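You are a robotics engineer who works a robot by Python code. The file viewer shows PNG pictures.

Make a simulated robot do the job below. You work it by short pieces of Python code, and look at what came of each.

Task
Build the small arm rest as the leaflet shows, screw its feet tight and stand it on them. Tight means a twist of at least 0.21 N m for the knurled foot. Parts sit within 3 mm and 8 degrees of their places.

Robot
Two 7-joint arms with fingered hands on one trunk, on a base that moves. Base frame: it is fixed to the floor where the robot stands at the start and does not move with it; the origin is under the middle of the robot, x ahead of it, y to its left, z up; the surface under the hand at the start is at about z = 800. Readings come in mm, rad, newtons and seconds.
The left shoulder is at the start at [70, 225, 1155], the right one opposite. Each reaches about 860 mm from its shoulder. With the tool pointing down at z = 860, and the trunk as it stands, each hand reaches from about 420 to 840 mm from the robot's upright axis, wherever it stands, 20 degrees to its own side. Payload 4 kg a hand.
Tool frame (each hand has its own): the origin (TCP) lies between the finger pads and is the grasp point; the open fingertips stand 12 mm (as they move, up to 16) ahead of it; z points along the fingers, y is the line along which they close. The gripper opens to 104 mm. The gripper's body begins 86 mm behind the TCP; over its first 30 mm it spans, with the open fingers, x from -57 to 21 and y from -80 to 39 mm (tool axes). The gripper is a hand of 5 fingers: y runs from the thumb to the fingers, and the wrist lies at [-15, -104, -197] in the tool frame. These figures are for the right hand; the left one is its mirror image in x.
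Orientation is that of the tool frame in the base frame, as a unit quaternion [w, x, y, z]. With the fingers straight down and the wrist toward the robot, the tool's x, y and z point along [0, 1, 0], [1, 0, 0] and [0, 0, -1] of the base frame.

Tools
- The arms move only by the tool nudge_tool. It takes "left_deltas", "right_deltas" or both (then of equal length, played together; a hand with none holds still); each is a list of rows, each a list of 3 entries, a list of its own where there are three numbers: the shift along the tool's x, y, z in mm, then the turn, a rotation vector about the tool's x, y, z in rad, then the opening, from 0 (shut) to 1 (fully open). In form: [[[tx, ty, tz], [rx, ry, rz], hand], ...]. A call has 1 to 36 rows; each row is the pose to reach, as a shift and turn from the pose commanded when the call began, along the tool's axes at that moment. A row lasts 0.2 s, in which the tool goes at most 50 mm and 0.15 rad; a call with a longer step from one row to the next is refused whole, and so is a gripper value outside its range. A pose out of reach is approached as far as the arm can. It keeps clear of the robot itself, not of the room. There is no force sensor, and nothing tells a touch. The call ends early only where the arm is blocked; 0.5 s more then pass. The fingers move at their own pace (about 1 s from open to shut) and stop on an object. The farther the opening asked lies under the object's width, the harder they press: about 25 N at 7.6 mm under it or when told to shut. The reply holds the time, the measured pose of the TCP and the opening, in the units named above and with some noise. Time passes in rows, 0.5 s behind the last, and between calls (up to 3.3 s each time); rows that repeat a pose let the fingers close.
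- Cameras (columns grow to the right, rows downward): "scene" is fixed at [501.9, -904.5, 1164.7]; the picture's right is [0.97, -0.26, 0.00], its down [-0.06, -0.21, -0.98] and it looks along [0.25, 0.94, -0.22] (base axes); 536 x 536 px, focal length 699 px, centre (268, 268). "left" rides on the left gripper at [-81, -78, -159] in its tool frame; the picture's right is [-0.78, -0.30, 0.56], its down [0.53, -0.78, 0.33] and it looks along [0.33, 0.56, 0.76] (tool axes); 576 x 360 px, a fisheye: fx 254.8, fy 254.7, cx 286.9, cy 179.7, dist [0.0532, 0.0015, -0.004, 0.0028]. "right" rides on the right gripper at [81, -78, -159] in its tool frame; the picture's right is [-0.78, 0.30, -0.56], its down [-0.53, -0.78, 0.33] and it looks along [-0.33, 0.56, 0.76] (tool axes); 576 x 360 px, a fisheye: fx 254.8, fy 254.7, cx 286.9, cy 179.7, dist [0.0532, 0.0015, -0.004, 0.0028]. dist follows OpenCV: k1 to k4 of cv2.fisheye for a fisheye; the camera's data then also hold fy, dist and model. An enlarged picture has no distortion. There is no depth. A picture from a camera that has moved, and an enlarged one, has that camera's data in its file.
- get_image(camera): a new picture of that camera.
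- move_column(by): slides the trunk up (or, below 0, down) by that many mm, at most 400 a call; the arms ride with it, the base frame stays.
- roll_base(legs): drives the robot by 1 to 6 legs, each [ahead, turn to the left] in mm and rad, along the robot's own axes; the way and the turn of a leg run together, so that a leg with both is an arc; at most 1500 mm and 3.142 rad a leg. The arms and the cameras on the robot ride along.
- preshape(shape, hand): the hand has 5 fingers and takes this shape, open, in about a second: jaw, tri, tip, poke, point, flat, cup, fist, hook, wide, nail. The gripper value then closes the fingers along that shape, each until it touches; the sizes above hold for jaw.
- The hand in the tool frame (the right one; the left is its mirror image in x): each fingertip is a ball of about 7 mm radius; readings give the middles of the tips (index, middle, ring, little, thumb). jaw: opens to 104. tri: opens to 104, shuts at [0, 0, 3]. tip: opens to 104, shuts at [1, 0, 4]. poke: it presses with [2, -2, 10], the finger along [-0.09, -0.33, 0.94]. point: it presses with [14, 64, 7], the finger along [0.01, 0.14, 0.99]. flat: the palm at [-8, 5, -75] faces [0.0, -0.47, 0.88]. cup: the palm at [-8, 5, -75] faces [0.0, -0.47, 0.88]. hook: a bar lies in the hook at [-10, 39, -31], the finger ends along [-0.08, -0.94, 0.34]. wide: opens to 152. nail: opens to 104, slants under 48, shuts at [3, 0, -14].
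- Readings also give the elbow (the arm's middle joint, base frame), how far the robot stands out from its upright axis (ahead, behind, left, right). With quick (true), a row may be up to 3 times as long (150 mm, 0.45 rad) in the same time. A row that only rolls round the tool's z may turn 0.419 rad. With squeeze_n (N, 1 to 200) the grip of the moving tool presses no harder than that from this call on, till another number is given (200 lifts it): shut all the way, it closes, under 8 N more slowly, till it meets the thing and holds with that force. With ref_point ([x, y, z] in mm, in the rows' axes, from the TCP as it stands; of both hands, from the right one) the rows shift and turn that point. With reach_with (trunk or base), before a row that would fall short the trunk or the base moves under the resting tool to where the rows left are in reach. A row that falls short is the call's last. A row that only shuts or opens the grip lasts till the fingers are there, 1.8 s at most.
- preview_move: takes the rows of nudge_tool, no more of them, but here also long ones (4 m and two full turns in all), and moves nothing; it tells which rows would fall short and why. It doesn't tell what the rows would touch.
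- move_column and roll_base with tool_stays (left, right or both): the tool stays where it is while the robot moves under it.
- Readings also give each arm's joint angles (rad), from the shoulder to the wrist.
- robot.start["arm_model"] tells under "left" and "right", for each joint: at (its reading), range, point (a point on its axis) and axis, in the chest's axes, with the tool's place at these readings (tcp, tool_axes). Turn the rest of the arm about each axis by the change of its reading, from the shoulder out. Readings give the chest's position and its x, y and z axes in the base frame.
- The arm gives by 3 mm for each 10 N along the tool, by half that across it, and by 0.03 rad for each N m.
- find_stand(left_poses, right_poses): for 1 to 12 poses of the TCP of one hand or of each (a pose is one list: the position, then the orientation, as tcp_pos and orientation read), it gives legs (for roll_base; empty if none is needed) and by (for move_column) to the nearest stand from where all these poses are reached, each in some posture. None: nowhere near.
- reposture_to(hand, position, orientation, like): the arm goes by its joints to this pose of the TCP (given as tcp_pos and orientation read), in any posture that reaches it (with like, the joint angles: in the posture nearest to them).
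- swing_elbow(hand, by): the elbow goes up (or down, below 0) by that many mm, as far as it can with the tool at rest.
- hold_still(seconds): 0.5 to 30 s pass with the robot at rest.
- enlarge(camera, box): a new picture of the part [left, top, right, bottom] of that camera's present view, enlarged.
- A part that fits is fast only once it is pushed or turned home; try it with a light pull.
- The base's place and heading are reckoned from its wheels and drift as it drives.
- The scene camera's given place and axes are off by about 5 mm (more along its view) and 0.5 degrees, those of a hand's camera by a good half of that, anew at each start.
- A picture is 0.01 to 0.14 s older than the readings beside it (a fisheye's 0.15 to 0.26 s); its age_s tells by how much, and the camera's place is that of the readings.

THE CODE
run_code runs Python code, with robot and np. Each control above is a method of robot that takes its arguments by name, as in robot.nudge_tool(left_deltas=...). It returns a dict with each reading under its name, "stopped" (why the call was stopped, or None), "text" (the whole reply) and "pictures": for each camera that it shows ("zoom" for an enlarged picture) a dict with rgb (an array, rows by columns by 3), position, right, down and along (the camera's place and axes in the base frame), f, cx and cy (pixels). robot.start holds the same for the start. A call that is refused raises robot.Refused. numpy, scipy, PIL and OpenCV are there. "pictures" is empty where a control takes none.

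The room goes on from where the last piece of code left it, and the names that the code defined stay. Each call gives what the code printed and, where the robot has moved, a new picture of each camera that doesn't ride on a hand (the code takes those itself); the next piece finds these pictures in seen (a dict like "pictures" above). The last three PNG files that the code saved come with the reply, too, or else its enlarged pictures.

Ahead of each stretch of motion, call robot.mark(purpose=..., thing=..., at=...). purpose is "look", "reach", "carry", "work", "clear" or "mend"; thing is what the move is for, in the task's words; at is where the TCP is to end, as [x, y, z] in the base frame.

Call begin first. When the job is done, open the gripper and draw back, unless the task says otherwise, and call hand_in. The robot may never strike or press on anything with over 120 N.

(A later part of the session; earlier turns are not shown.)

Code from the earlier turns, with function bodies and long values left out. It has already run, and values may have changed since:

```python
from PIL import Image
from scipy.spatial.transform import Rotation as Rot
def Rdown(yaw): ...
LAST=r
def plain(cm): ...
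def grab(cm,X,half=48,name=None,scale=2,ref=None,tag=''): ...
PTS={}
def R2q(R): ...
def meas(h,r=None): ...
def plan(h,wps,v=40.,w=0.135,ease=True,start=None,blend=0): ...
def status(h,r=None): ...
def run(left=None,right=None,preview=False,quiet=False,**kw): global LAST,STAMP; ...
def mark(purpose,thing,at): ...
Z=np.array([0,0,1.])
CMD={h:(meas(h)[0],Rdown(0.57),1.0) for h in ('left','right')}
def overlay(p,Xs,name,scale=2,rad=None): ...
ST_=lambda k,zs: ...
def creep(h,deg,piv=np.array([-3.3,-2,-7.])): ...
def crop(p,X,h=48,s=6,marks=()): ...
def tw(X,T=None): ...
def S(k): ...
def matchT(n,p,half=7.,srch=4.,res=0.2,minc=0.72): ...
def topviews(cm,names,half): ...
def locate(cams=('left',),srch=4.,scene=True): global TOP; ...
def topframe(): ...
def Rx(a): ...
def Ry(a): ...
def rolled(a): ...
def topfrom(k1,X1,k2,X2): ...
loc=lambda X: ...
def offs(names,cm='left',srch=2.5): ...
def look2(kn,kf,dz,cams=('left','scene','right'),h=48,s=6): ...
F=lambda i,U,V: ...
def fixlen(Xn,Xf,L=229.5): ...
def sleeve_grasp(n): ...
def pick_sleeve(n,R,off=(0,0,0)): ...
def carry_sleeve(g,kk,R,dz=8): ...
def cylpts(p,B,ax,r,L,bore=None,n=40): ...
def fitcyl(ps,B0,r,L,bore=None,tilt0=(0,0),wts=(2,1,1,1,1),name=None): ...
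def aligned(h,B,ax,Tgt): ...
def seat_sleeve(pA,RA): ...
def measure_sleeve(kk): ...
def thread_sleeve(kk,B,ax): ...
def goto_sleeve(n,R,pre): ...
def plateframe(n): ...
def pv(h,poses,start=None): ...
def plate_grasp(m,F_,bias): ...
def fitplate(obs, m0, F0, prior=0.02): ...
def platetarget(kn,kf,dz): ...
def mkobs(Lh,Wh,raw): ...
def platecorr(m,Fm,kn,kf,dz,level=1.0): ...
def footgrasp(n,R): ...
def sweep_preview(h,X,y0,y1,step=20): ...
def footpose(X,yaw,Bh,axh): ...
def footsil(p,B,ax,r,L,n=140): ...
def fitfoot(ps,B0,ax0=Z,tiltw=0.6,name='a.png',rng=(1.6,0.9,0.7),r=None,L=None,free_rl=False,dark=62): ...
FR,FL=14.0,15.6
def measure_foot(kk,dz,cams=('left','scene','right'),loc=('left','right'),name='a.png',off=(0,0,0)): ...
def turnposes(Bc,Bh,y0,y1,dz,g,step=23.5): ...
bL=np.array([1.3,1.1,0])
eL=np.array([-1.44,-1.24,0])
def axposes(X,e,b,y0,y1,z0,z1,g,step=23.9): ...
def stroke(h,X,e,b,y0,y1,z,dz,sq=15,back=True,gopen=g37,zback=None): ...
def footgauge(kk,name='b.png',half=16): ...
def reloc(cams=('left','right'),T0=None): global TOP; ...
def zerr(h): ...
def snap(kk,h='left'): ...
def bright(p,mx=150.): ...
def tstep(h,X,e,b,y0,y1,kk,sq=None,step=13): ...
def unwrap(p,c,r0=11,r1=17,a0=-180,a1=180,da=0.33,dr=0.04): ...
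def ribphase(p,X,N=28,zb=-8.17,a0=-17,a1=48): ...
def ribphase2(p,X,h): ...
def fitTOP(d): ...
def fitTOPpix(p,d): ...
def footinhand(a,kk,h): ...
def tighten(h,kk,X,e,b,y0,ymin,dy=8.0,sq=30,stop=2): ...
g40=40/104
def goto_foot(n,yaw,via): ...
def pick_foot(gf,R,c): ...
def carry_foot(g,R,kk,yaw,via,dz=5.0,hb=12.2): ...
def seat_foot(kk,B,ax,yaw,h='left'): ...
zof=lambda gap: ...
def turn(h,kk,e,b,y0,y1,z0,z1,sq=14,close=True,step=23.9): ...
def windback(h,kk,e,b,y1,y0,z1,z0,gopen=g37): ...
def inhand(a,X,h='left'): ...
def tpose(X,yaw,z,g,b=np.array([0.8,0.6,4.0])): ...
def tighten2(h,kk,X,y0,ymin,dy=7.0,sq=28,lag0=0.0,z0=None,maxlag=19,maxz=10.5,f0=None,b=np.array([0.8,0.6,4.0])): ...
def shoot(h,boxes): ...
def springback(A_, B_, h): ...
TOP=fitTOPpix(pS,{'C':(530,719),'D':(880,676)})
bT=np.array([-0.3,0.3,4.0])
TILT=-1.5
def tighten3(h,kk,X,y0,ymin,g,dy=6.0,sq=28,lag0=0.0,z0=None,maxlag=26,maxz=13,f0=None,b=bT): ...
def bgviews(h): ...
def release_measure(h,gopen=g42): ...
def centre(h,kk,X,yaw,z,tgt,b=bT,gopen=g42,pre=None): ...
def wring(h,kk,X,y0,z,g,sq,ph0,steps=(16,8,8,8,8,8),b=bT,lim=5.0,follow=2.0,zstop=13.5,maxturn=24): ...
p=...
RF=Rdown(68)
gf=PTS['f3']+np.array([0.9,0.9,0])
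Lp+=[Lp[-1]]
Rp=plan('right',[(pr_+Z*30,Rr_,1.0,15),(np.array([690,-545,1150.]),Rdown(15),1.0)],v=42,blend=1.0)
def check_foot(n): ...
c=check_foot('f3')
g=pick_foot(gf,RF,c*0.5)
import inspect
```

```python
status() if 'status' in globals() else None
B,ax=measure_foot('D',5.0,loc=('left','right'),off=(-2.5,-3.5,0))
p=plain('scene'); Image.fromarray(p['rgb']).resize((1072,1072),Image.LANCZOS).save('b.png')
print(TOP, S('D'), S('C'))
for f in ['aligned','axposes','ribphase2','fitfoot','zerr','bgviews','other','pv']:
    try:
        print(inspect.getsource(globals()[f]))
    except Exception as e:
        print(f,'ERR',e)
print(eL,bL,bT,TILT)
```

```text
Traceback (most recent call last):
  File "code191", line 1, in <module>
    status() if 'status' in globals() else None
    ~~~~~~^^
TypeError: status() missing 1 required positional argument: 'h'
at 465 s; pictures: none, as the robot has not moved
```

```python
B,ax=measure_foot('D',5.0,loc=('left','right'),off=(-2.5,-3.5,0))
p=plain('scene'); Image.fromarray(p['rgb']).resize((1072,1072),Image.LANCZOS).save('b.png')
print(TOP, S('D'), S('C'))
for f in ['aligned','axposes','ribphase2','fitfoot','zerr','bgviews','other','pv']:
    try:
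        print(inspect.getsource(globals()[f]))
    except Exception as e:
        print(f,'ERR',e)
print(eL,bL,bT,TILT)
```

```text
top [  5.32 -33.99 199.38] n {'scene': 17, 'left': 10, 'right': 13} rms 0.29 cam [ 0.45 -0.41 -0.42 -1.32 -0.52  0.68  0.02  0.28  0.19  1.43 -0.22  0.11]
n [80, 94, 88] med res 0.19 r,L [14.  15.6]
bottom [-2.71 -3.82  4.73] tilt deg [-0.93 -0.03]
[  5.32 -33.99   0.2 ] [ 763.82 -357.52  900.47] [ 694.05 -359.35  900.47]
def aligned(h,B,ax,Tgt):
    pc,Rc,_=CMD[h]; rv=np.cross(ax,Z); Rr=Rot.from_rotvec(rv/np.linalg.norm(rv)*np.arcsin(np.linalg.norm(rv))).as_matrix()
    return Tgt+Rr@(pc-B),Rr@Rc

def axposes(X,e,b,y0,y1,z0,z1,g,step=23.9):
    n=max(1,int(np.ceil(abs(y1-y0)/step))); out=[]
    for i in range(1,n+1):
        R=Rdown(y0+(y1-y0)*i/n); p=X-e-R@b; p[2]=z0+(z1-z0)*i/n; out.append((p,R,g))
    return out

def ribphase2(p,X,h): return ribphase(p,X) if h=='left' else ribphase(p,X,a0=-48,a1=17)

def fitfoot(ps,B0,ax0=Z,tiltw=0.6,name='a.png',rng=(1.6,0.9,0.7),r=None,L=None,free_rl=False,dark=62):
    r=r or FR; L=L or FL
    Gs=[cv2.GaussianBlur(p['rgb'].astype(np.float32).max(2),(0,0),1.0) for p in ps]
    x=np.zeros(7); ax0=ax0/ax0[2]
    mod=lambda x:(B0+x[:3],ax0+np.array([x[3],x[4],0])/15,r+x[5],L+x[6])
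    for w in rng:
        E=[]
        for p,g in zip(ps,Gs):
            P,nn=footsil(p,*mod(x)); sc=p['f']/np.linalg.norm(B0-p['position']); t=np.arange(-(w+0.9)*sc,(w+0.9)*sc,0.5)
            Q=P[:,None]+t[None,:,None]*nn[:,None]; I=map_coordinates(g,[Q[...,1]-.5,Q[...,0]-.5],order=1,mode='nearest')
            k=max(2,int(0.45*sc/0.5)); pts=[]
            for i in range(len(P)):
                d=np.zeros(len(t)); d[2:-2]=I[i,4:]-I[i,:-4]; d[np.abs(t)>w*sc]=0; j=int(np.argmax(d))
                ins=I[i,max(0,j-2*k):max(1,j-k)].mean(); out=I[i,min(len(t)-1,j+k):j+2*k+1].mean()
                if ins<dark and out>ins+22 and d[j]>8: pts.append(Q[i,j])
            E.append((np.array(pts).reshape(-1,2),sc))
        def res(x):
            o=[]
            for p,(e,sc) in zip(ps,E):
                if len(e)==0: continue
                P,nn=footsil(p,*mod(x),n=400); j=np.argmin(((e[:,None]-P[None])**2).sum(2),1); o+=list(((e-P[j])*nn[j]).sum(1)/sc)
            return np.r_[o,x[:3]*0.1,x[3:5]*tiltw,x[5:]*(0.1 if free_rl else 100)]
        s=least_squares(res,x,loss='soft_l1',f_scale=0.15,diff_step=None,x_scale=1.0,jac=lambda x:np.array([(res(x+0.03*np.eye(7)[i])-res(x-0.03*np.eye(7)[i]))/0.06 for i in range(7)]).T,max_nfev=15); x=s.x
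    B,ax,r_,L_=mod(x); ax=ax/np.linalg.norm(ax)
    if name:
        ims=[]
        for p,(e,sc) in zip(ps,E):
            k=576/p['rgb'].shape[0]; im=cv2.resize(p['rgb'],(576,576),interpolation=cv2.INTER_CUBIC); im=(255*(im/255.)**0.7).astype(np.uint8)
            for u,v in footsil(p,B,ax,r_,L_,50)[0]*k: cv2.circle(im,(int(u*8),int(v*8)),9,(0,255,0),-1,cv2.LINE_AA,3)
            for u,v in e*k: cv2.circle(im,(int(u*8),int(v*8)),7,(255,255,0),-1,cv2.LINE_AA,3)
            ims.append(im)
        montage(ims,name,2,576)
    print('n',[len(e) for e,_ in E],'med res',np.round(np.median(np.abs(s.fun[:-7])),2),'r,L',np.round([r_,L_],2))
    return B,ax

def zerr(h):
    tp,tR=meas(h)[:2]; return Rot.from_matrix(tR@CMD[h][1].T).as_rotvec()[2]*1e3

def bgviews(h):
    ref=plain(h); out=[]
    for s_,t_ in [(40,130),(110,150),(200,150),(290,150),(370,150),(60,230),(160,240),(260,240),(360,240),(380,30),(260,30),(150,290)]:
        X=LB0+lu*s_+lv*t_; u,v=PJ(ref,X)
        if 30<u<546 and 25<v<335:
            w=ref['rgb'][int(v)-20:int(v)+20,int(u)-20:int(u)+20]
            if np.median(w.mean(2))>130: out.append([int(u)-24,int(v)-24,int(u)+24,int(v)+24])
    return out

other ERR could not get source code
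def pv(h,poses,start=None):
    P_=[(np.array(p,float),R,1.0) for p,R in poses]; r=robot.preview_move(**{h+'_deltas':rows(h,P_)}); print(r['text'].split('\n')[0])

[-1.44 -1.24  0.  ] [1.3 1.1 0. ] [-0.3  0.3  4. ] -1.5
at 465 s; pictures: a.png, b.png
```

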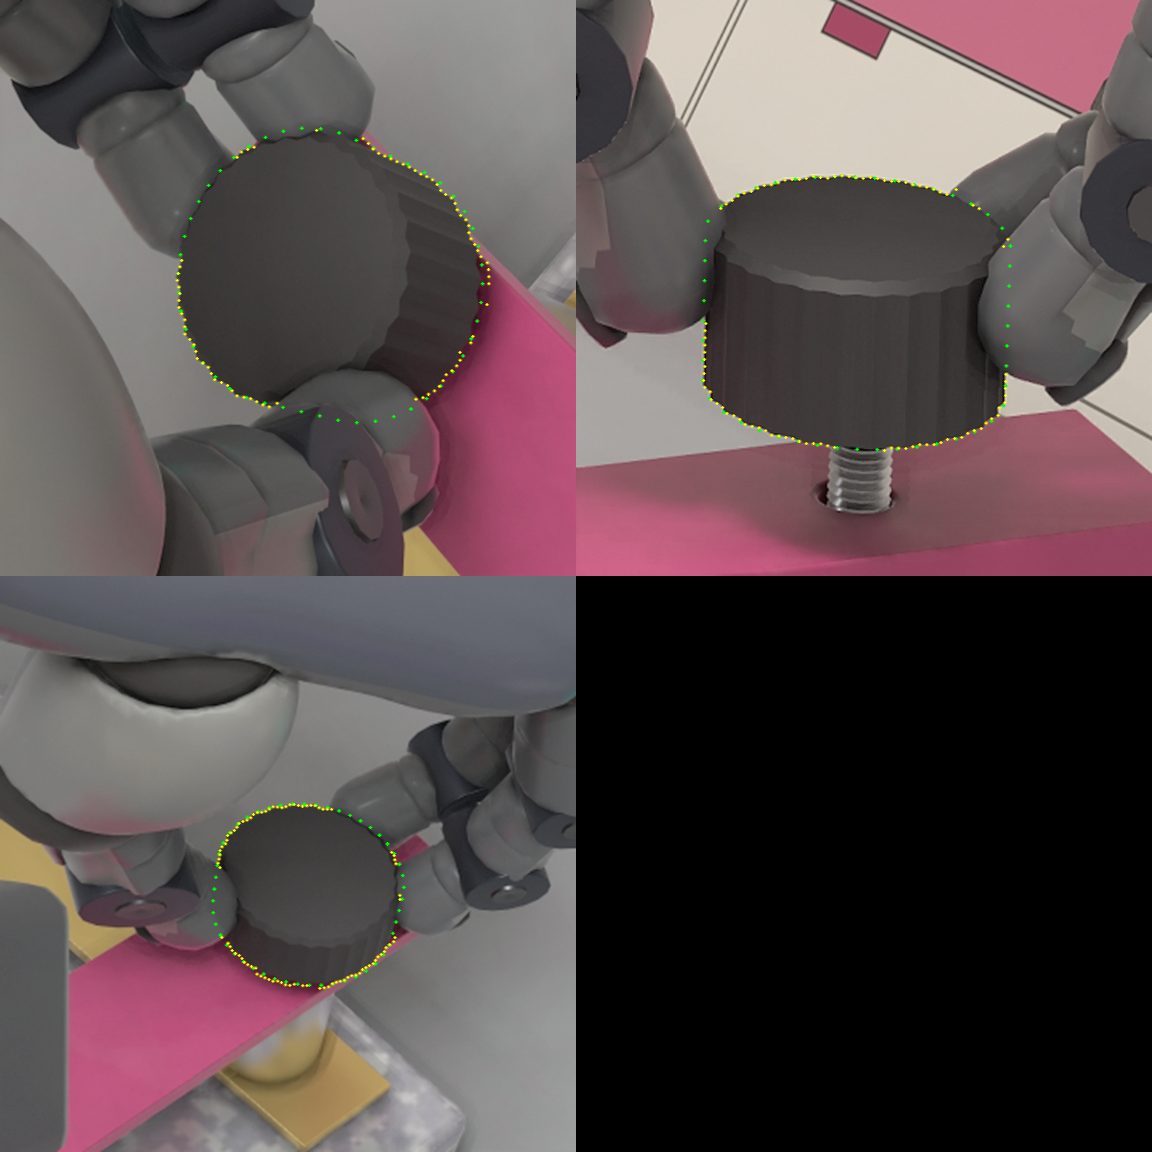

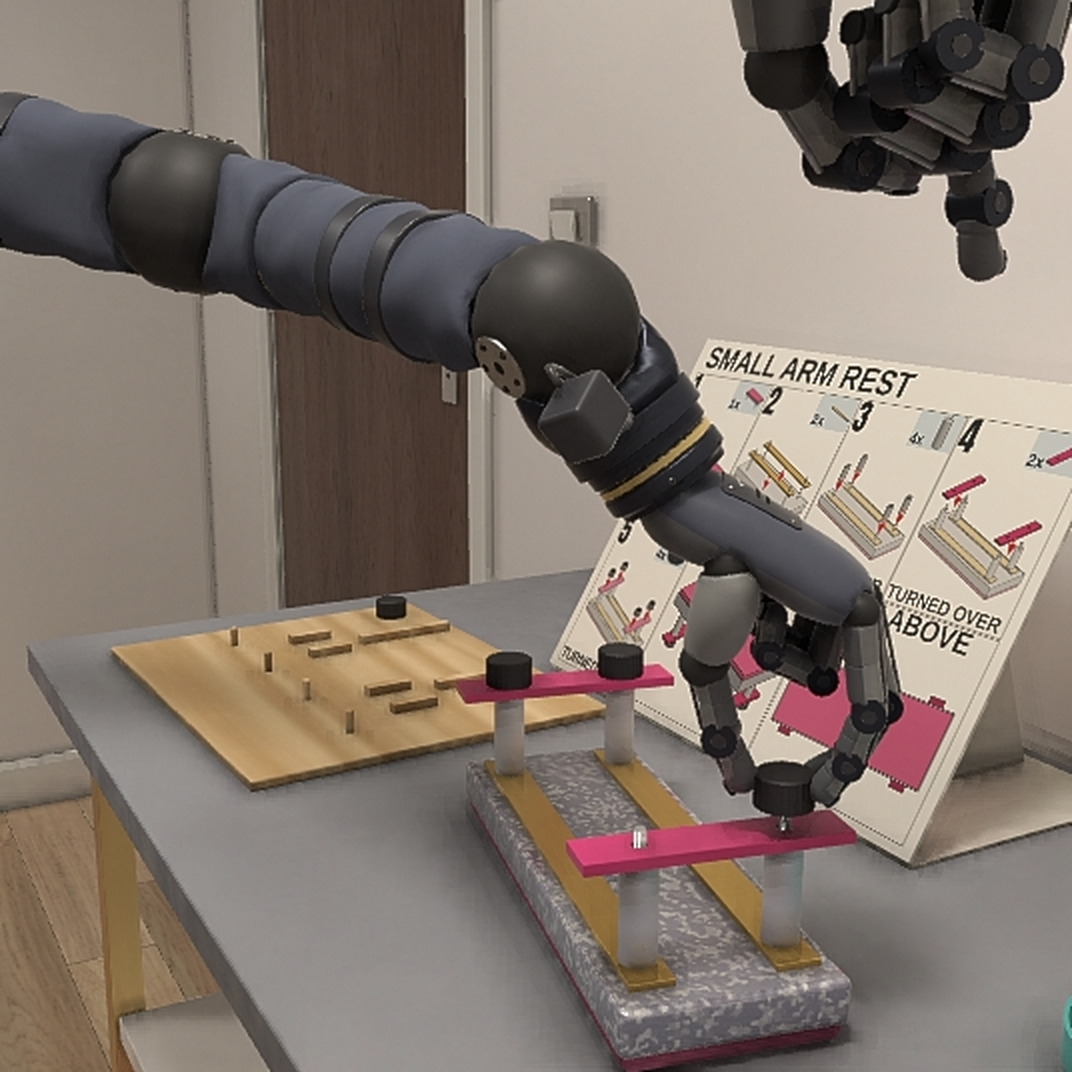

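```python
print(meas('left')[0]-CMD['left'][0], LAST['left_joints'] if 'left_joints' in LAST else [k for k in LAST.keys()])
axm=Z+0.7*(ax-Z); axm/=np.linalg.norm(axm)
pA,RA=aligned('left',B,axm,S('D'))
mark('work','knurled foot',pA-Z*4.8)
run(left=[(pA+3.2*Z,RA,0.0),(pA+2.0*Z,RA,0.0),(pA+2.0*Z,RA,0.0),(pA+2.0*Z,RA,0.0)])
B,ax=measure_foot('D',2.0,loc=('left','right'))
```

```text
[-1.63 -1.6   1.43] ['stopped', 'text', 'time_s', 'left_tcp_pos', 'left_orientation', 'left_grip_width', 'left_shape', 'left_fingertips', 'left_joint angles', 'left_elbow', 'right_tcp_pos', 'right_orientation', 'right_grip_width', 'right_shape', 'right_fingertips', 'right_joint angles', 'right_elbow', "left joints allow a turn about the tool's z of", 'trunk travel left (down, up)', 'robot x, y, heading', 'stands out', 'chest position', 'chest axes', 'pictures']
left tcp [ 764.6 -354.2  915.9] err [-1.78 -0.52  0.99] rot err mrad [-2.79  3.59 -3.54] grip 22.1 elbow [523.9, -37.2, 1161.2] chest z 1234.7 t 466.1
top [  5.31 -34.   199.34] n {'scene': 17, 'left': 9, 'right': 25} rms 0.33 cam [ 0.93 -0.06  0.22 -0.34 -1.37  1.19  0.06  0.49  0.09  1.75 -0.32 -0.07]
n [80, 92, 86] med res 0.19 r,L [14.  15.6]
bottom [-0.74  0.1   1.79] tilt deg [-0.24  0.59]
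at 466 s; pictures: scene, a.png
```

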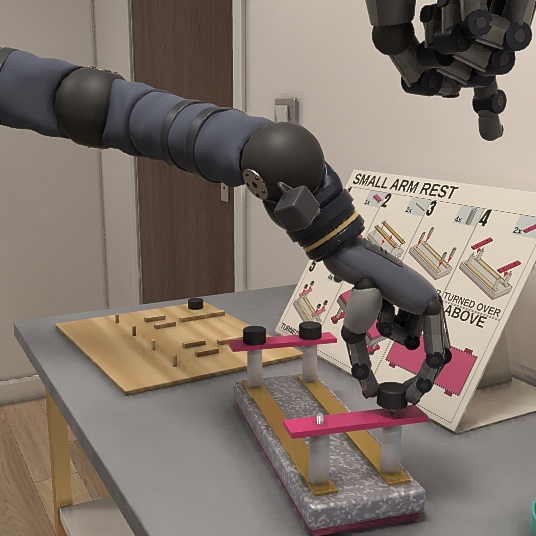

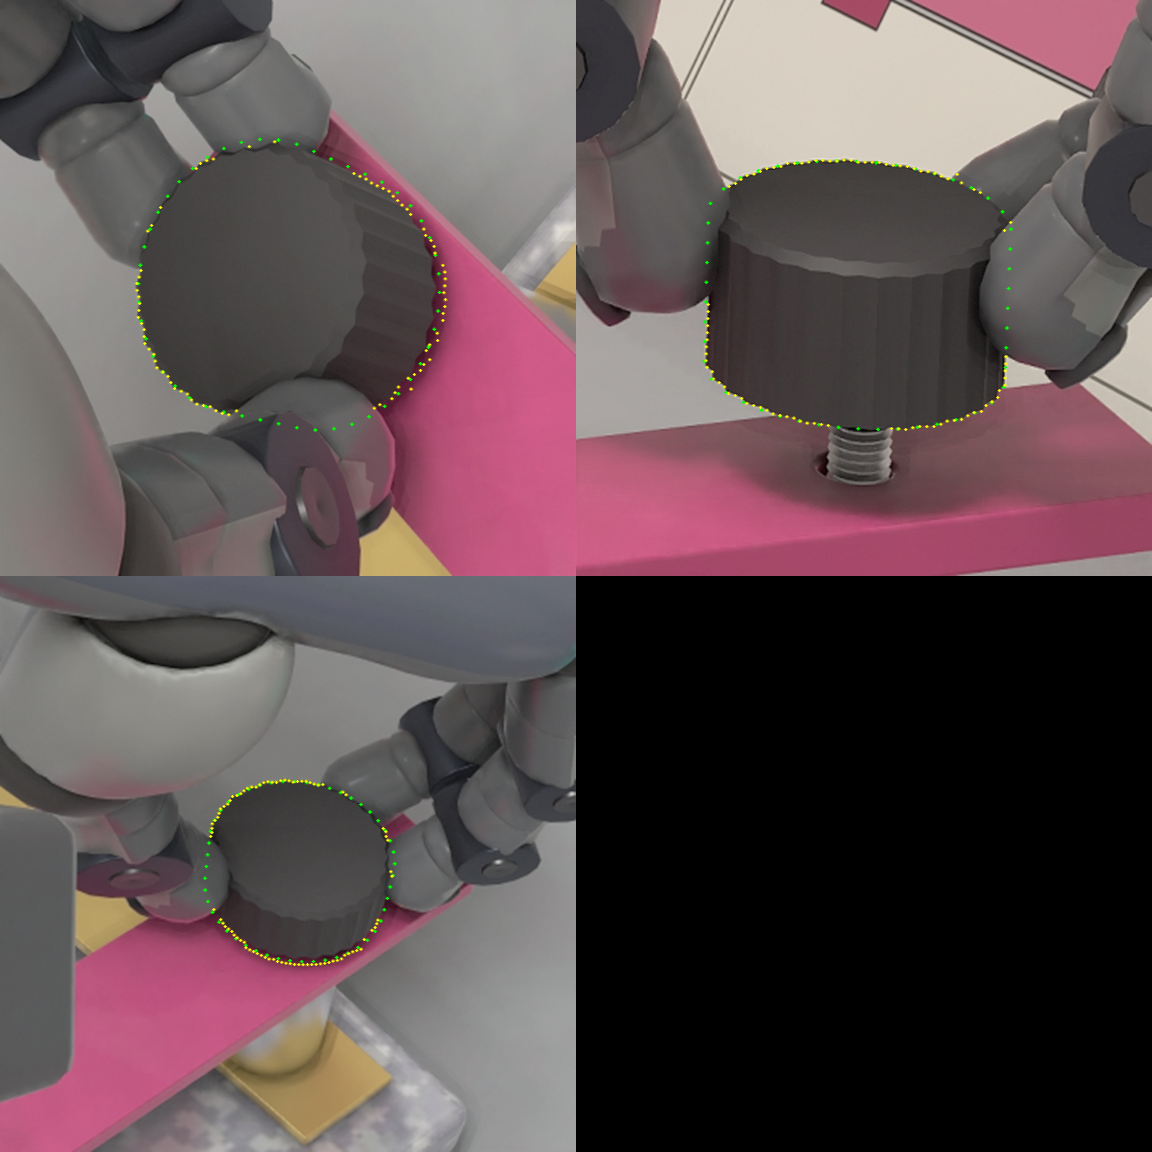

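```python
def seat_foot2(kk,B,ax,yaw,h='left',dzs=(1.2,0,-1.5,-3)):
    axm=Z+0.5*(ax-Z); axm/=np.linalg.norm(axm)
    pA,RA=aligned(h,B,axm,S(kk))
    mark('work','knurled foot',pA-Z*4.8)
    run(**{h:[(pA+dz*Z,RA,0.0) for dz in dzs+(-4.0,-4.8,-4.8,-4.8)]})
    return pA-4.8*Z
pS=seat_foot2('D',B,ax,-20)
B,ax=measure_foot('D',-4.0,loc=('left','right'))
footgauge('D')
print(LAST["left joints allow a turn about the tool's z of"], LAST['left_joint angles'])
```

```text
left tcp [ 765.6 -354.1  910.2] err [-1.54 -0.25  1.87] rot err mrad [-0.76  1.69 -3.58] grip 22.1 elbow [518.9, -39.4, 1157.3] chest z 1234.7 t 468.0
top [  5.46 -33.91 200.41] n {'scene': 17, 'left': 8, 'right': 22} rms 0.27 cam [-0.08 -0.63 -0.05 -1.18  0.12  1.2   0.    0.32  0.21  1.62 -0.18  0.1 ]
n [85, 56, 89] med res 0.14 r,L [14.  15.6]
bottom [-0.   -0.16 -4.54] tilt deg [-1.92 -2.32]
px per mm 32.9
[0.873, -0.175] [1.333, -0.283, -1.635, 0.81, 0.897, -0.988, 0.942]
at 468 s; pictures: scene, a.png, b.png
```

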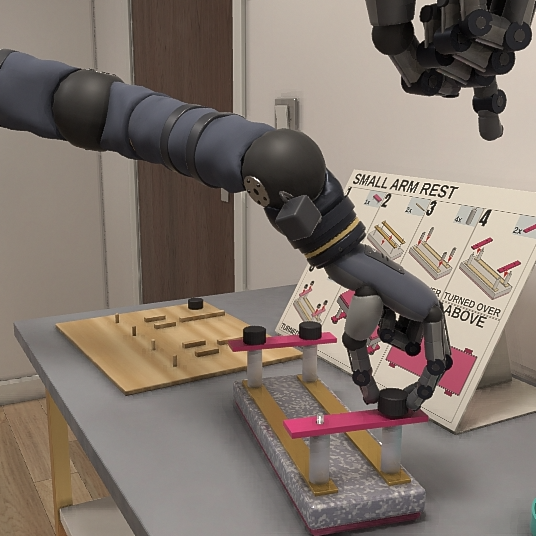

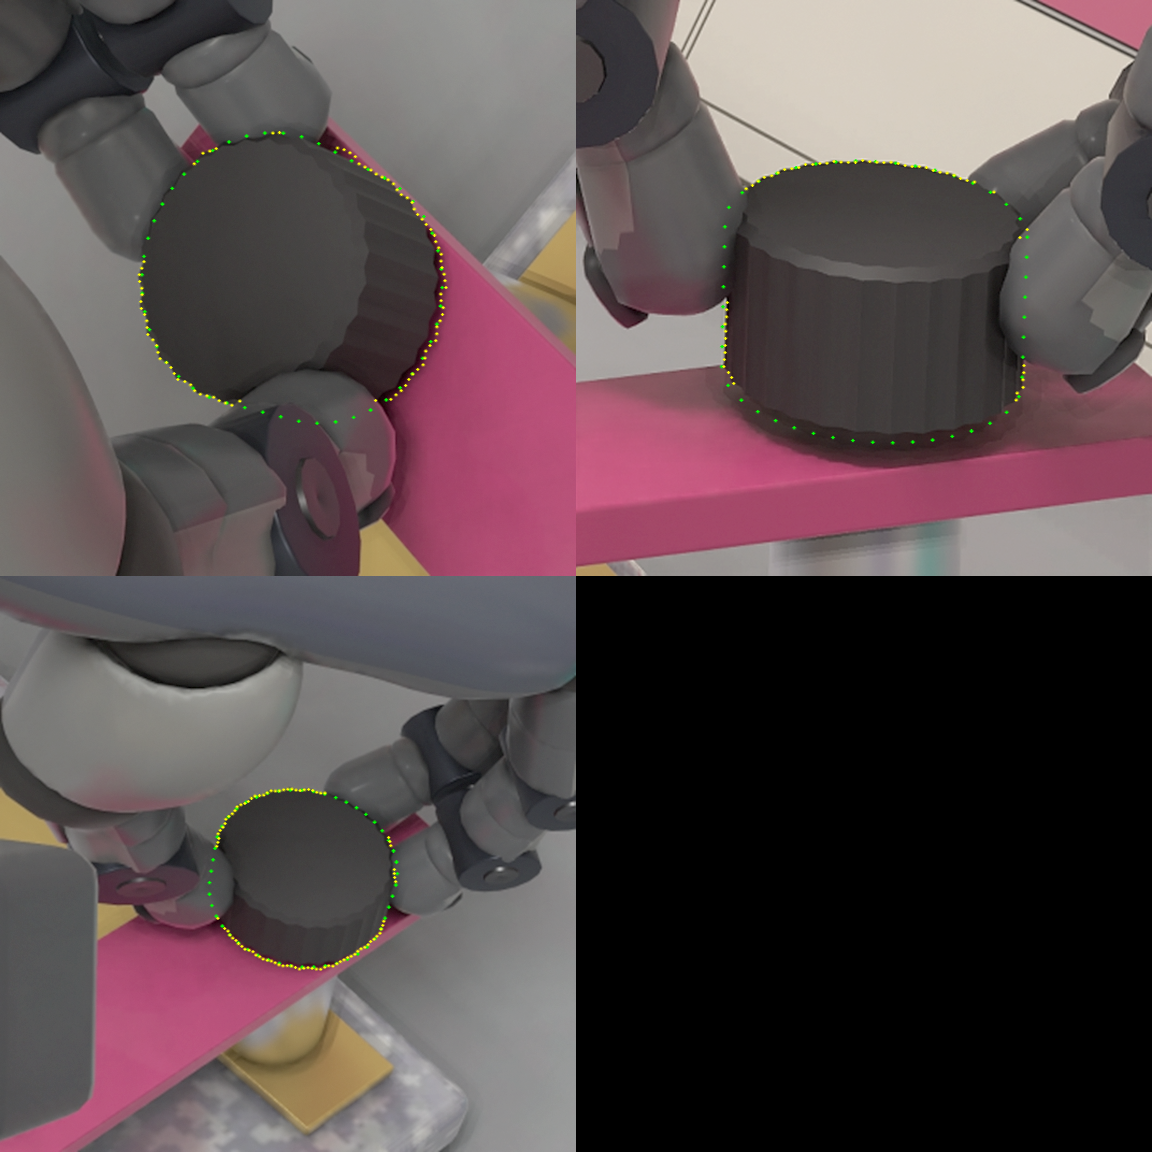

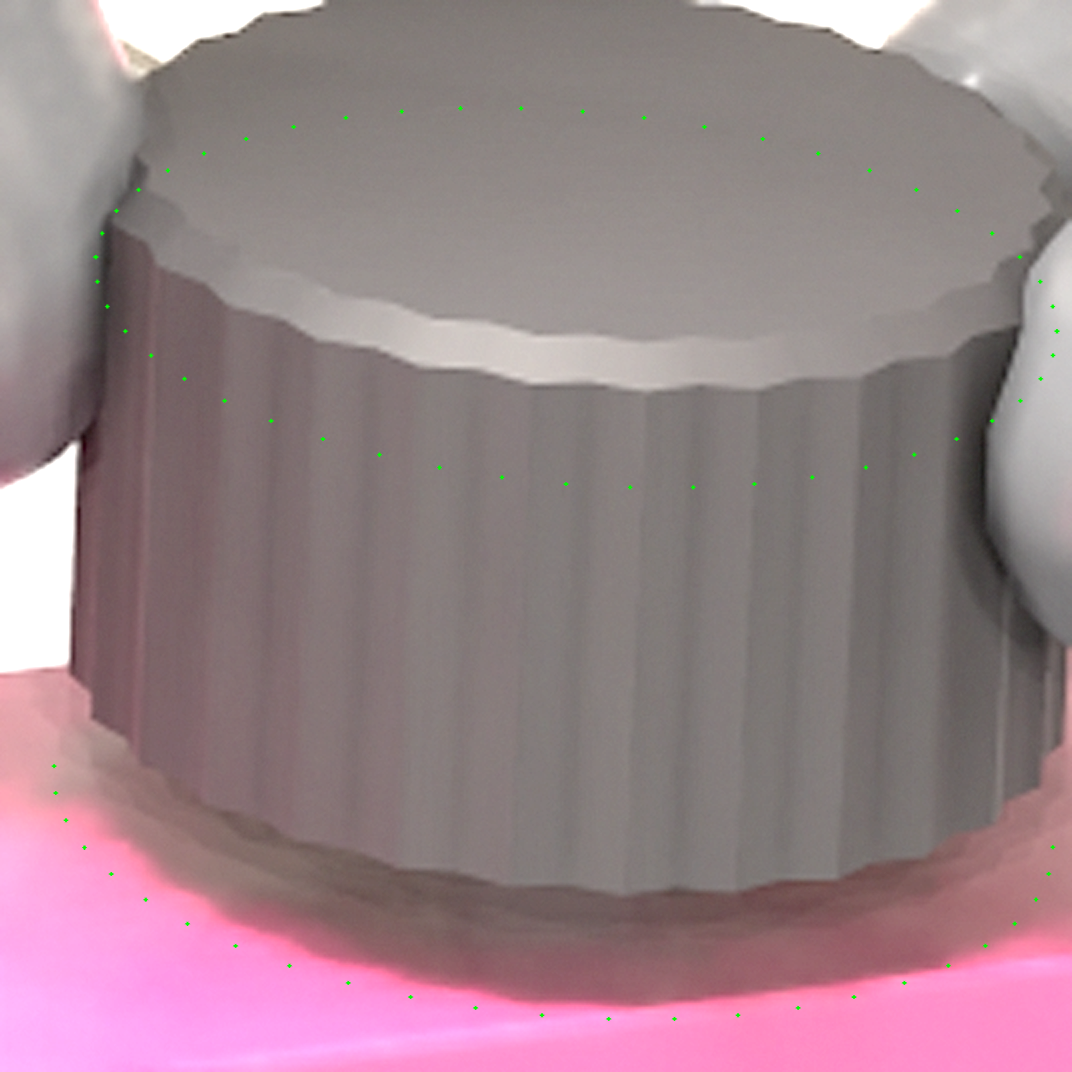

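```python
pc,Rc,g=CMD['left']; X=pc+Rc@bL+eL
P1=axposes(X,eL,bL,-20,-64,pc[2],pc[2]-0.2,0.0)
print(np.round(pc,1),[np.round(p[0],1) for p in P1])
R4=Rdown(20); gf=PTS['f4']+np.array([0.9,0.9,0]); gf[2]=821.6
print(PTS['f4'])
pv('left',[(p[0],p[1]) for p in P1]+[(P1[-1][0]+np.array([-5,5,50]),P1[-1][1]),((730,-130,985),Rdown(-30)),((700,200,940),Rdown(10)),(gf+np.array([8,-10,65.]),R4),(gf,R4)])
pS_=grab('scene',PTS['f4'],60); Image.fromarray(pS_['rgb']).save('a.png')
```

```text
[ 767.1 -353.8  908.3] [array([ 766.9, -353.2,  908.2]), array([ 767. , -352.6,  908.1])]
[684.94 322.36 823.78]
every row is in reach
at 468 s; pictures: scene, a.png
```

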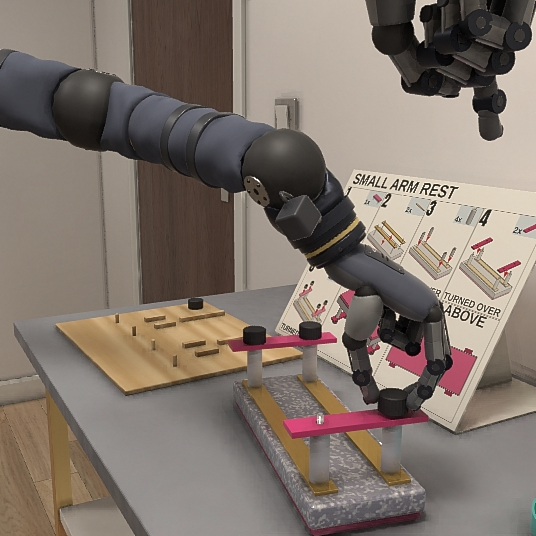

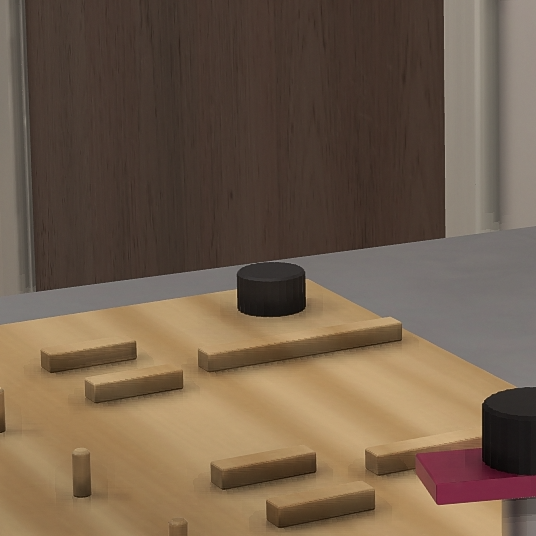

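```python
mark('work','knurled foot',P1[-1][0])
run(left=P1+[(P1[-1][0],P1[-1][1],0.0),(P1[-1][0],P1[-1][1],g40)],squeeze_n=12)
print(LAST['left_fingertips'])
pe=P1[-1][0]
gf,R4,c=goto_foot('f4',20,[(pe+np.array([0,0,30]),P1[-1][1]),(pe+np.array([-10,50,70]),Rdown(-56)),((730,-130,985),Rdown(-30)),((700,200,935),Rdown(10))])
footgauge('D')
```

```text
left tcp [ 764.6 -352.2  910. ] err [-2.37  0.38  1.87] rot err mrad [-1.05 -4.35 -2.14] grip 39.1 elbow [521.5, -25.4, 1151.8] chest z 1234.5 t 470.1
[[-8.2, 27.7, 3.9], [9.4, 27.1, 4.1], [25.1, -6.7, -57.5], [37.0, -6.8, -62.8], [0.0, -27.6, 2.2]]
left tcp [685.  322.4 843.7] err [-0.84 -0.86  1.1 ] rot err mrad [-3.28  2.29 -0.87] grip 39.2 elbow [319.0, 378.9, 1194.3] chest z 1234.5 t 474.7
seen offset [ 0.17 -0.14  0.  ] amp 0.19 res 0.02
px per mm 32.9
at 475 s; pictures: scene, a.png, b.png
```

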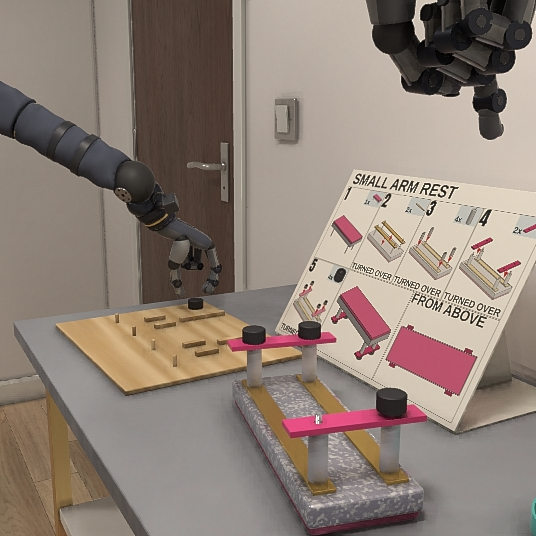

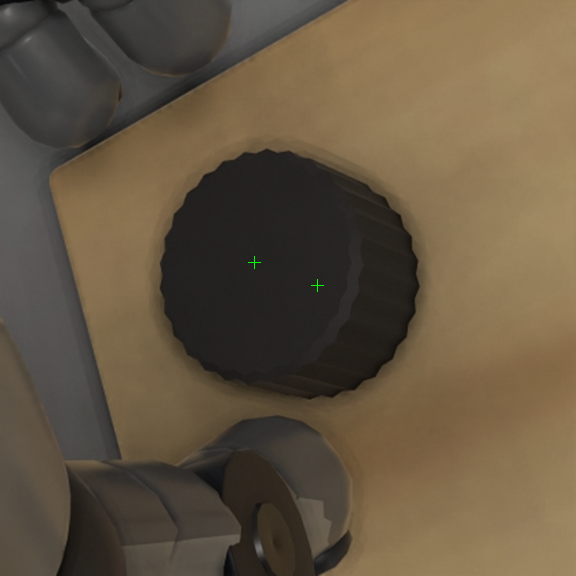

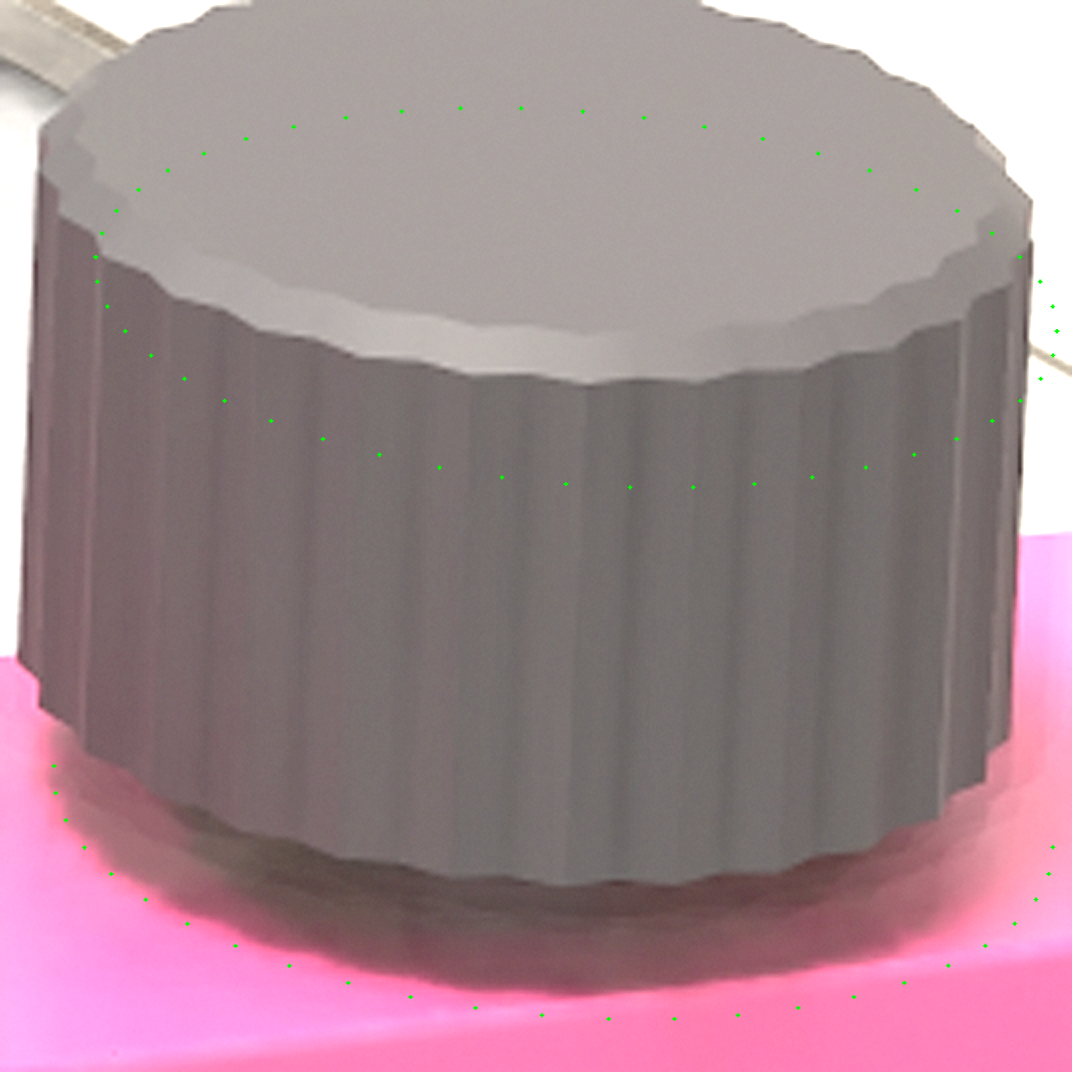

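```python
locate(('right',),srch=6)
print(S('C'),S('D'))
g=pick_foot(gf,R4,c)
print(LAST['left_grip_width'])
assert 18<LAST['left_grip_width']<26
pv('left',[(g+Z*90,R4),((690,-130,975),Rdown(15)),(S('C')+Z*20,Rdown(10))]+[(S('C')+Z*8,Rdown(y)) for y in (10,-20,-50,-80,-100,-110)])
```

```text
top [  4.69 -32.73 197.87] n {'scene': 17, 'right': 61} rms 0.19 cam [ 0.15  0.31  0.28  1.62 -0.75 -0.15]
[ 693.25 -358.04  900.47] [ 763.02 -356.32  900.47]
left tcp [684.8 323.9 823.7] err [-1.15  0.72  2.1 ] rot err mrad [-3.28  2.29 -0.87] grip 23.0 elbow [326.3, 374.4, 1181.9] chest z 1234.4 t 476.8
[[-8.8, 15.8, 3.2], [8.6, 17.1, 4.8], [-0.1, -19.6, 3.2]]
23.0
every row is in reach
at 477 s; pictures: scene, 2144_zoom.png, 2145_zoom.png, 2146_zoom.png
```

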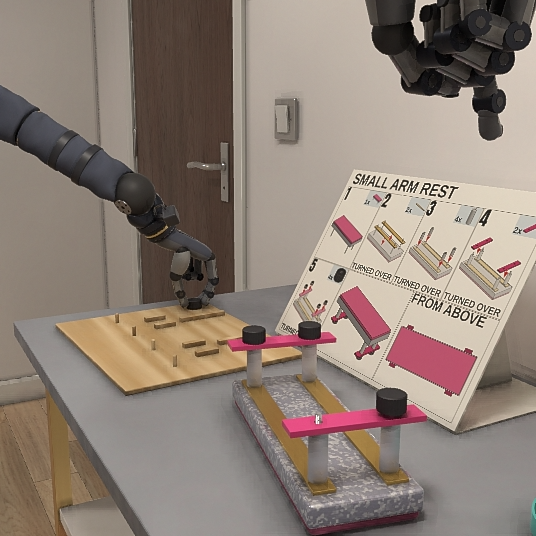

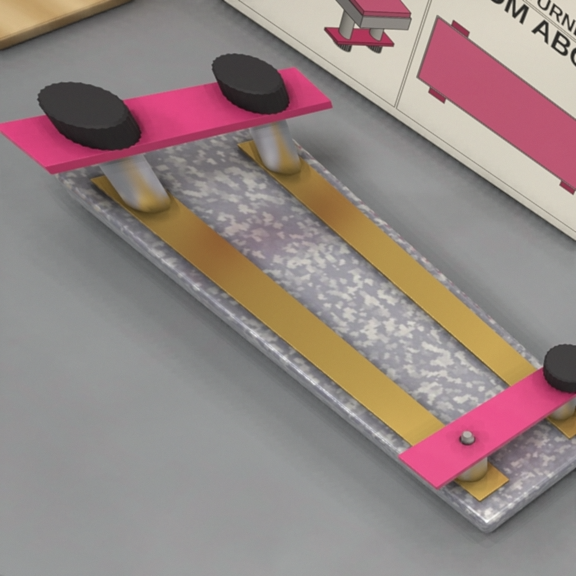

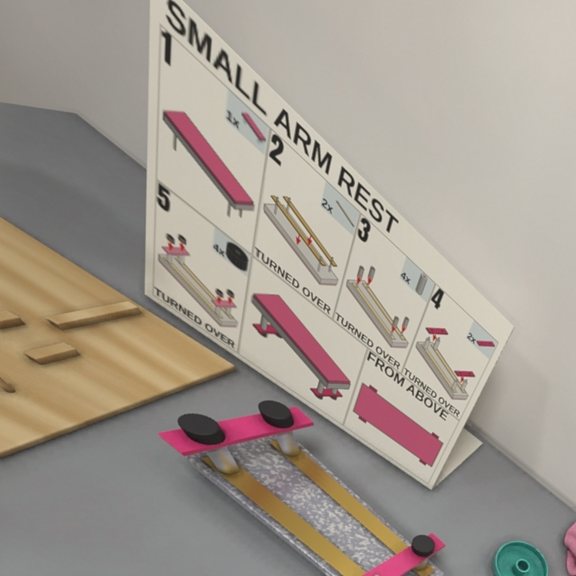

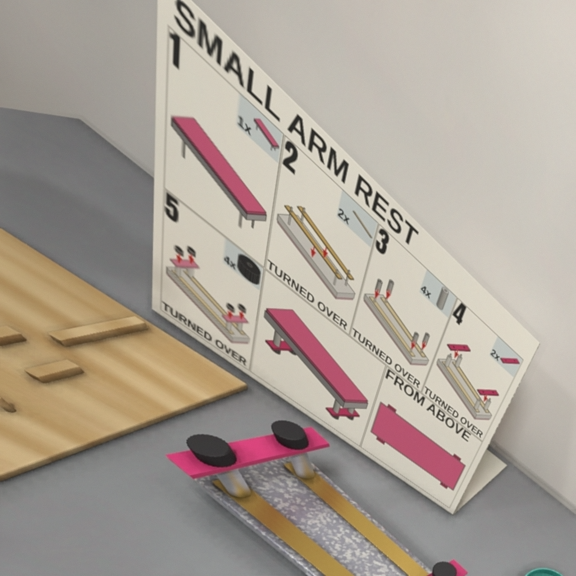

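```python
yC=5
T=axposes(S('C'),eL*0.5,bL*0.7,yC,yC,0,0,0.0)[0]; pT=T[0]+np.array([2.3,2.8,0]); pT[2]=900.47+3.6+12.2
mark('carry','knurled foot',pT-Z*8)
P_=plan('left',[(g+Z*16,R4,0.0,10),(g+np.array([4,-14,90.]),R4,0.0,35),(np.array([690,-100,965.]),Rdown(12),0.0),(pT+np.array([-2,25,34.]),T[1],0.0),(pT+np.array([0,2,12.]),T[1],0.0,20),(pT,T[1],0.0,8)],v=44,blend=0.8)
run(left=P_+[P_[-1]]*2)
B,ax=measure_foot('C',3.6,loc=('left','right'))
```

```text
left tcp [ 694.3 -356.6  918.5] err [-1.28 -1.01  2.23] rot err mrad [-4.3   1.23  1.85] grip 20.9 elbow [511.8, -48.4, 1146.9] chest z 1235.5 t 482.0
top [  4.69 -32.76 197.74] n {'scene': 9, 'left': 6, 'right': 22} rms 0.32 cam [ 0.2   0.36 -0.67 -1.33 -0.01  0.34  0.04  0.45  0.12  1.87 -0.26  0.13]
n [66, 88, 50] med res 0.14 r,L [14.  15.6]
bottom [-0.27  0.37  4.3 ] tilt deg [-3.32  5.26]
at 482 s; pictures: scene, a.png
```

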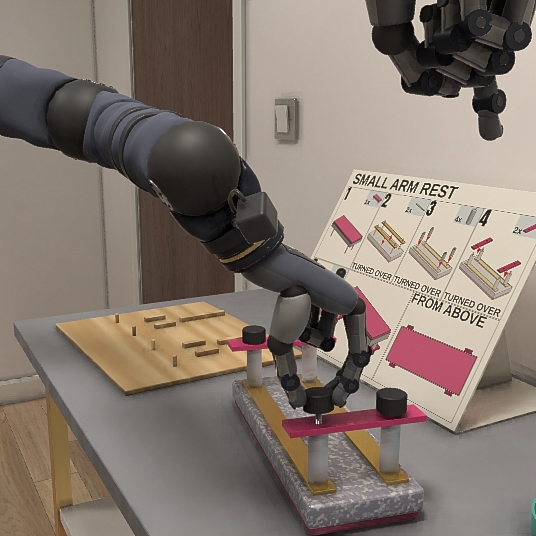

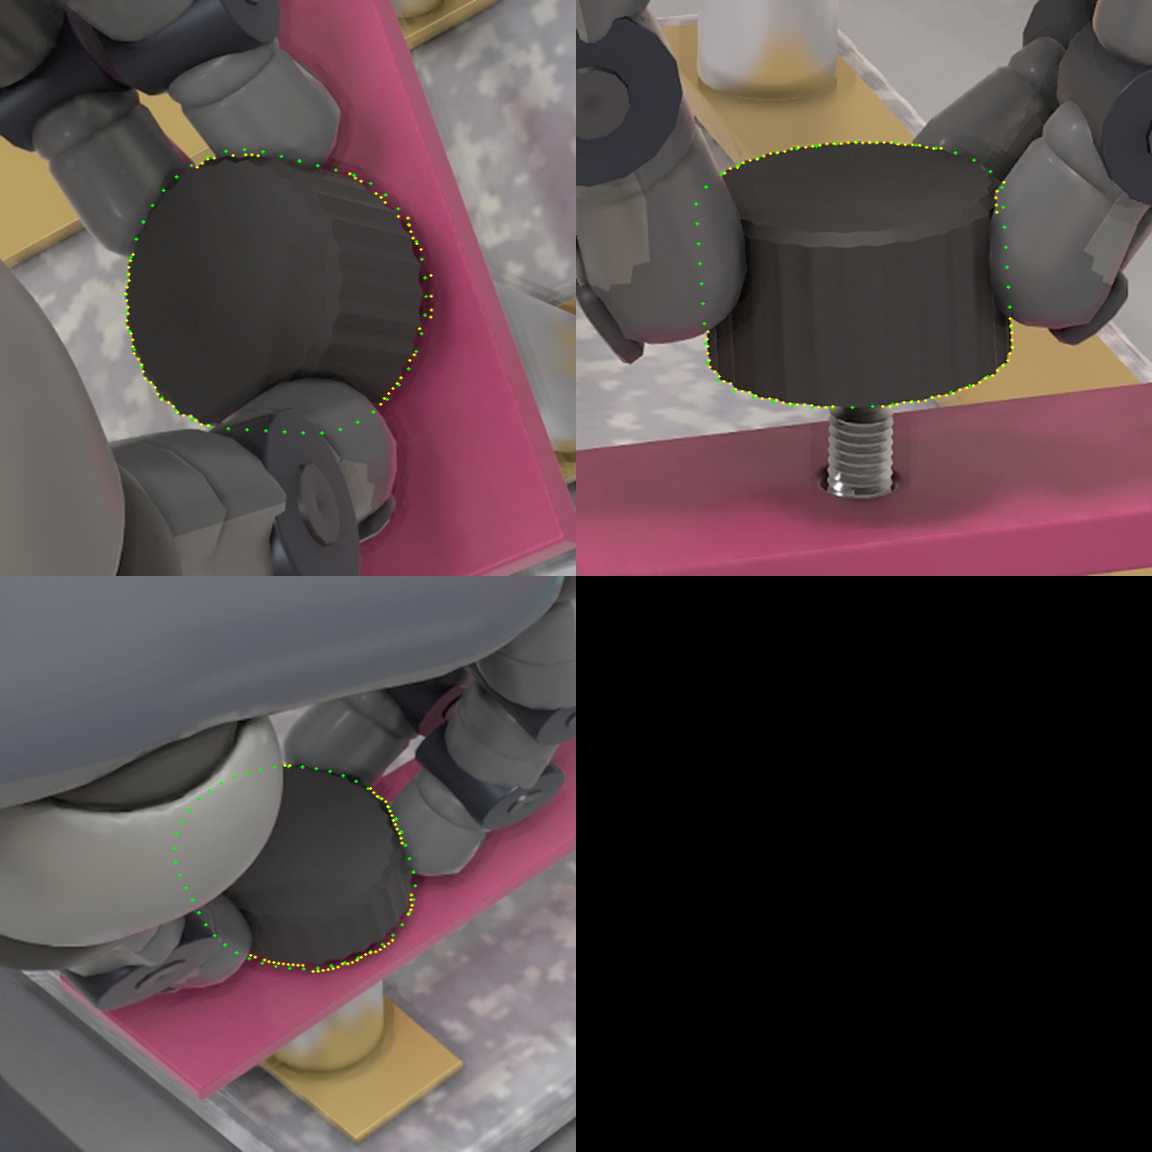

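```python
pS=seat_foot('C',B,ax,yC)
B,ax=measure_foot('C',-4.0,loc=('left','right'))
footgauge('C')
print(LAST["left joints allow a turn about the tool's z of"], LAST['left_fingertips'])
```

```text
!! None time_s: 482.8
left_tcp_pos: [695.1, -355.7, 917.8]
left_orientation: [-0.029, 0.675, 0.737, 0.007]
left_grip_width: 20.9
left_shape: tri
left_fingertips: [[-8.8, 14.9, 3.6], [9.0, 16.7, 4.3], [25.0, -3.7, -65.1], [37.1, -4.6, -71.1], [0.2, -18.2, 3.7]]
left_joint angles: [1.288, -0.358, -1.604, 0.979, 0.691, -1.459, 1.48]
left_elbow: [509.5, -63.0, 1150.8]
left hand out of reach, approached as far as the arm can: row 3 (row 3: the arm would meet the robot's body; short by 3.0 mm and 0.017 rad)
right_tcp_pos: [690.1, -544.1, 1151.1]
right_orientation: [0.001, 0.61, 0.793, 0.001]
right_grip_width: 0.0
right_shape: point
right_fingertips: [[13.8, 62.0, 0.1], [-10.3, -6.5, -57.0], [-25.0, -9.5, -63.4], [-36.9, -9.8, -67.3], [17.9, 30.1, -26.7]]
right_joint angles: [1.023, 1.176, -0.503, 1.765, 1.339, -1.508, 0.162]
right_elbow: [348.5, -680.9, 1178.6]
left joints allow a turn about the tool's z of: [1.745, 0.0]
trunk travel left (down, up): [-730.0, 210.0]
robot x, y, heading: [146.7, -157.1, 0.01]
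stands out: [605.0, 270.0, 308.0, 600.0]
chest position: [149.2, -157.3, 1235.5]
chest axes: [[1.0, 0.0092, -0.0002], [-0.0092, 1.0, -0.0001], [0.0002, 0.0001, 1.0]]
Traceback (most recent call last):
  File "code199", line 1, in <module>
    pS=seat_foot('C',B,ax,yC)
  File "code158", line 7, in seat_foot
    run(**{h:[(pA+dz*Z,RA,0.0) for dz in (3,1.5,0,-1.5,-3)]+[(pU-4.0*Z,R0,0.0),(pU-4.8*Z,R0,0.0),(pU-4.8*Z,R0,0.0)]})
    ~~~^^^^^^^^^^^^^^^^^^^^^^^^^^^^^^^^^^^^^^^^^^^^^^^^^^^^^^^^^^^^^^^^^^^^^^^^^^^^^^^^^^^^^^^^^^^^^^^^^^^^^^^^^^^^^^
RuntimeError: stopped
at 483 s; pictures: scene
```

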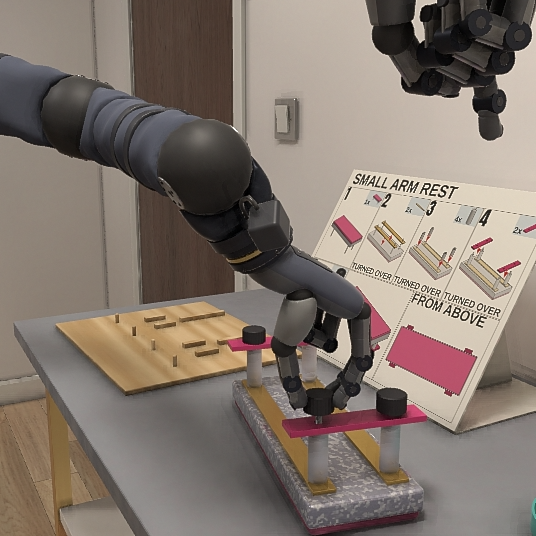

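```python
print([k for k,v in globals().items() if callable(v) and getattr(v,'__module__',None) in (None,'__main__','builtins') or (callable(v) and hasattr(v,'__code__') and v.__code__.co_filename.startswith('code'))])
print(CMD['left'][0],meas('left')[0],np.round(Rot.from_matrix(meas('left')[1]@CMD['left'][1].T).as_rotvec()*1e3,1), CMD['left'][2])
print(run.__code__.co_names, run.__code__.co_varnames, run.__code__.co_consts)
B,ax=measure_foot('C',3.0,loc=('left','right'))
```

```text
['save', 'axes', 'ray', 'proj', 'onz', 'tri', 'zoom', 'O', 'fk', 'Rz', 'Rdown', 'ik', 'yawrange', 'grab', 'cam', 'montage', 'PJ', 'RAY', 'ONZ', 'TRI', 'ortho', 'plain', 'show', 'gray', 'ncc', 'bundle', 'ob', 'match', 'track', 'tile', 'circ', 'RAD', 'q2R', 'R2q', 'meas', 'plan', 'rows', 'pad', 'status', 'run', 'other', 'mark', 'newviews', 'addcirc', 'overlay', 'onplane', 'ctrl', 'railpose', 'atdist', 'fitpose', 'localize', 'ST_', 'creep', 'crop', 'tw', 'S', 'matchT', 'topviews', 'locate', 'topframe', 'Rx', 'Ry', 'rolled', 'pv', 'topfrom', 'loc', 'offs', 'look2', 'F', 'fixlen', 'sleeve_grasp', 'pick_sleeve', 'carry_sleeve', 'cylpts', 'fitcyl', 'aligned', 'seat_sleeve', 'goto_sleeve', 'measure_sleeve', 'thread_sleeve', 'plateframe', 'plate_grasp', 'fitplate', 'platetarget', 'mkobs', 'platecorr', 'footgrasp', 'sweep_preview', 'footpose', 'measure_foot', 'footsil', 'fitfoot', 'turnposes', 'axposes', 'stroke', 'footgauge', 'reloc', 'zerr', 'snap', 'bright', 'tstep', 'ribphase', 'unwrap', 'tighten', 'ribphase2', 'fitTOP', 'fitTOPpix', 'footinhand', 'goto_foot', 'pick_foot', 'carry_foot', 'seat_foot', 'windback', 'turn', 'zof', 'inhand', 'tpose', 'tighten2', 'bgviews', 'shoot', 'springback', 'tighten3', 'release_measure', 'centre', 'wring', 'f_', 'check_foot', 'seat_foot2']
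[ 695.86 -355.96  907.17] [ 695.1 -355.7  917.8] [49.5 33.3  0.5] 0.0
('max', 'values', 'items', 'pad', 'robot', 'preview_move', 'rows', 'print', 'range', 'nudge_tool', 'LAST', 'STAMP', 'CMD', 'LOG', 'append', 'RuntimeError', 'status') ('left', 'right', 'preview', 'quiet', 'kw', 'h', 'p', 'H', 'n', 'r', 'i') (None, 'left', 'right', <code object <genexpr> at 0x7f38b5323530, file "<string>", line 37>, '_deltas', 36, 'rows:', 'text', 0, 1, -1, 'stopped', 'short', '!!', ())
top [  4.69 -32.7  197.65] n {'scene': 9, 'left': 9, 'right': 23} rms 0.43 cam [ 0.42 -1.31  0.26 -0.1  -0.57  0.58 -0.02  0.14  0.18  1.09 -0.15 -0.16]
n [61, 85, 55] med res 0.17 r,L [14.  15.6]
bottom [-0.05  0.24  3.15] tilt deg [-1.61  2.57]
at 483 s; pictures: a.png
```

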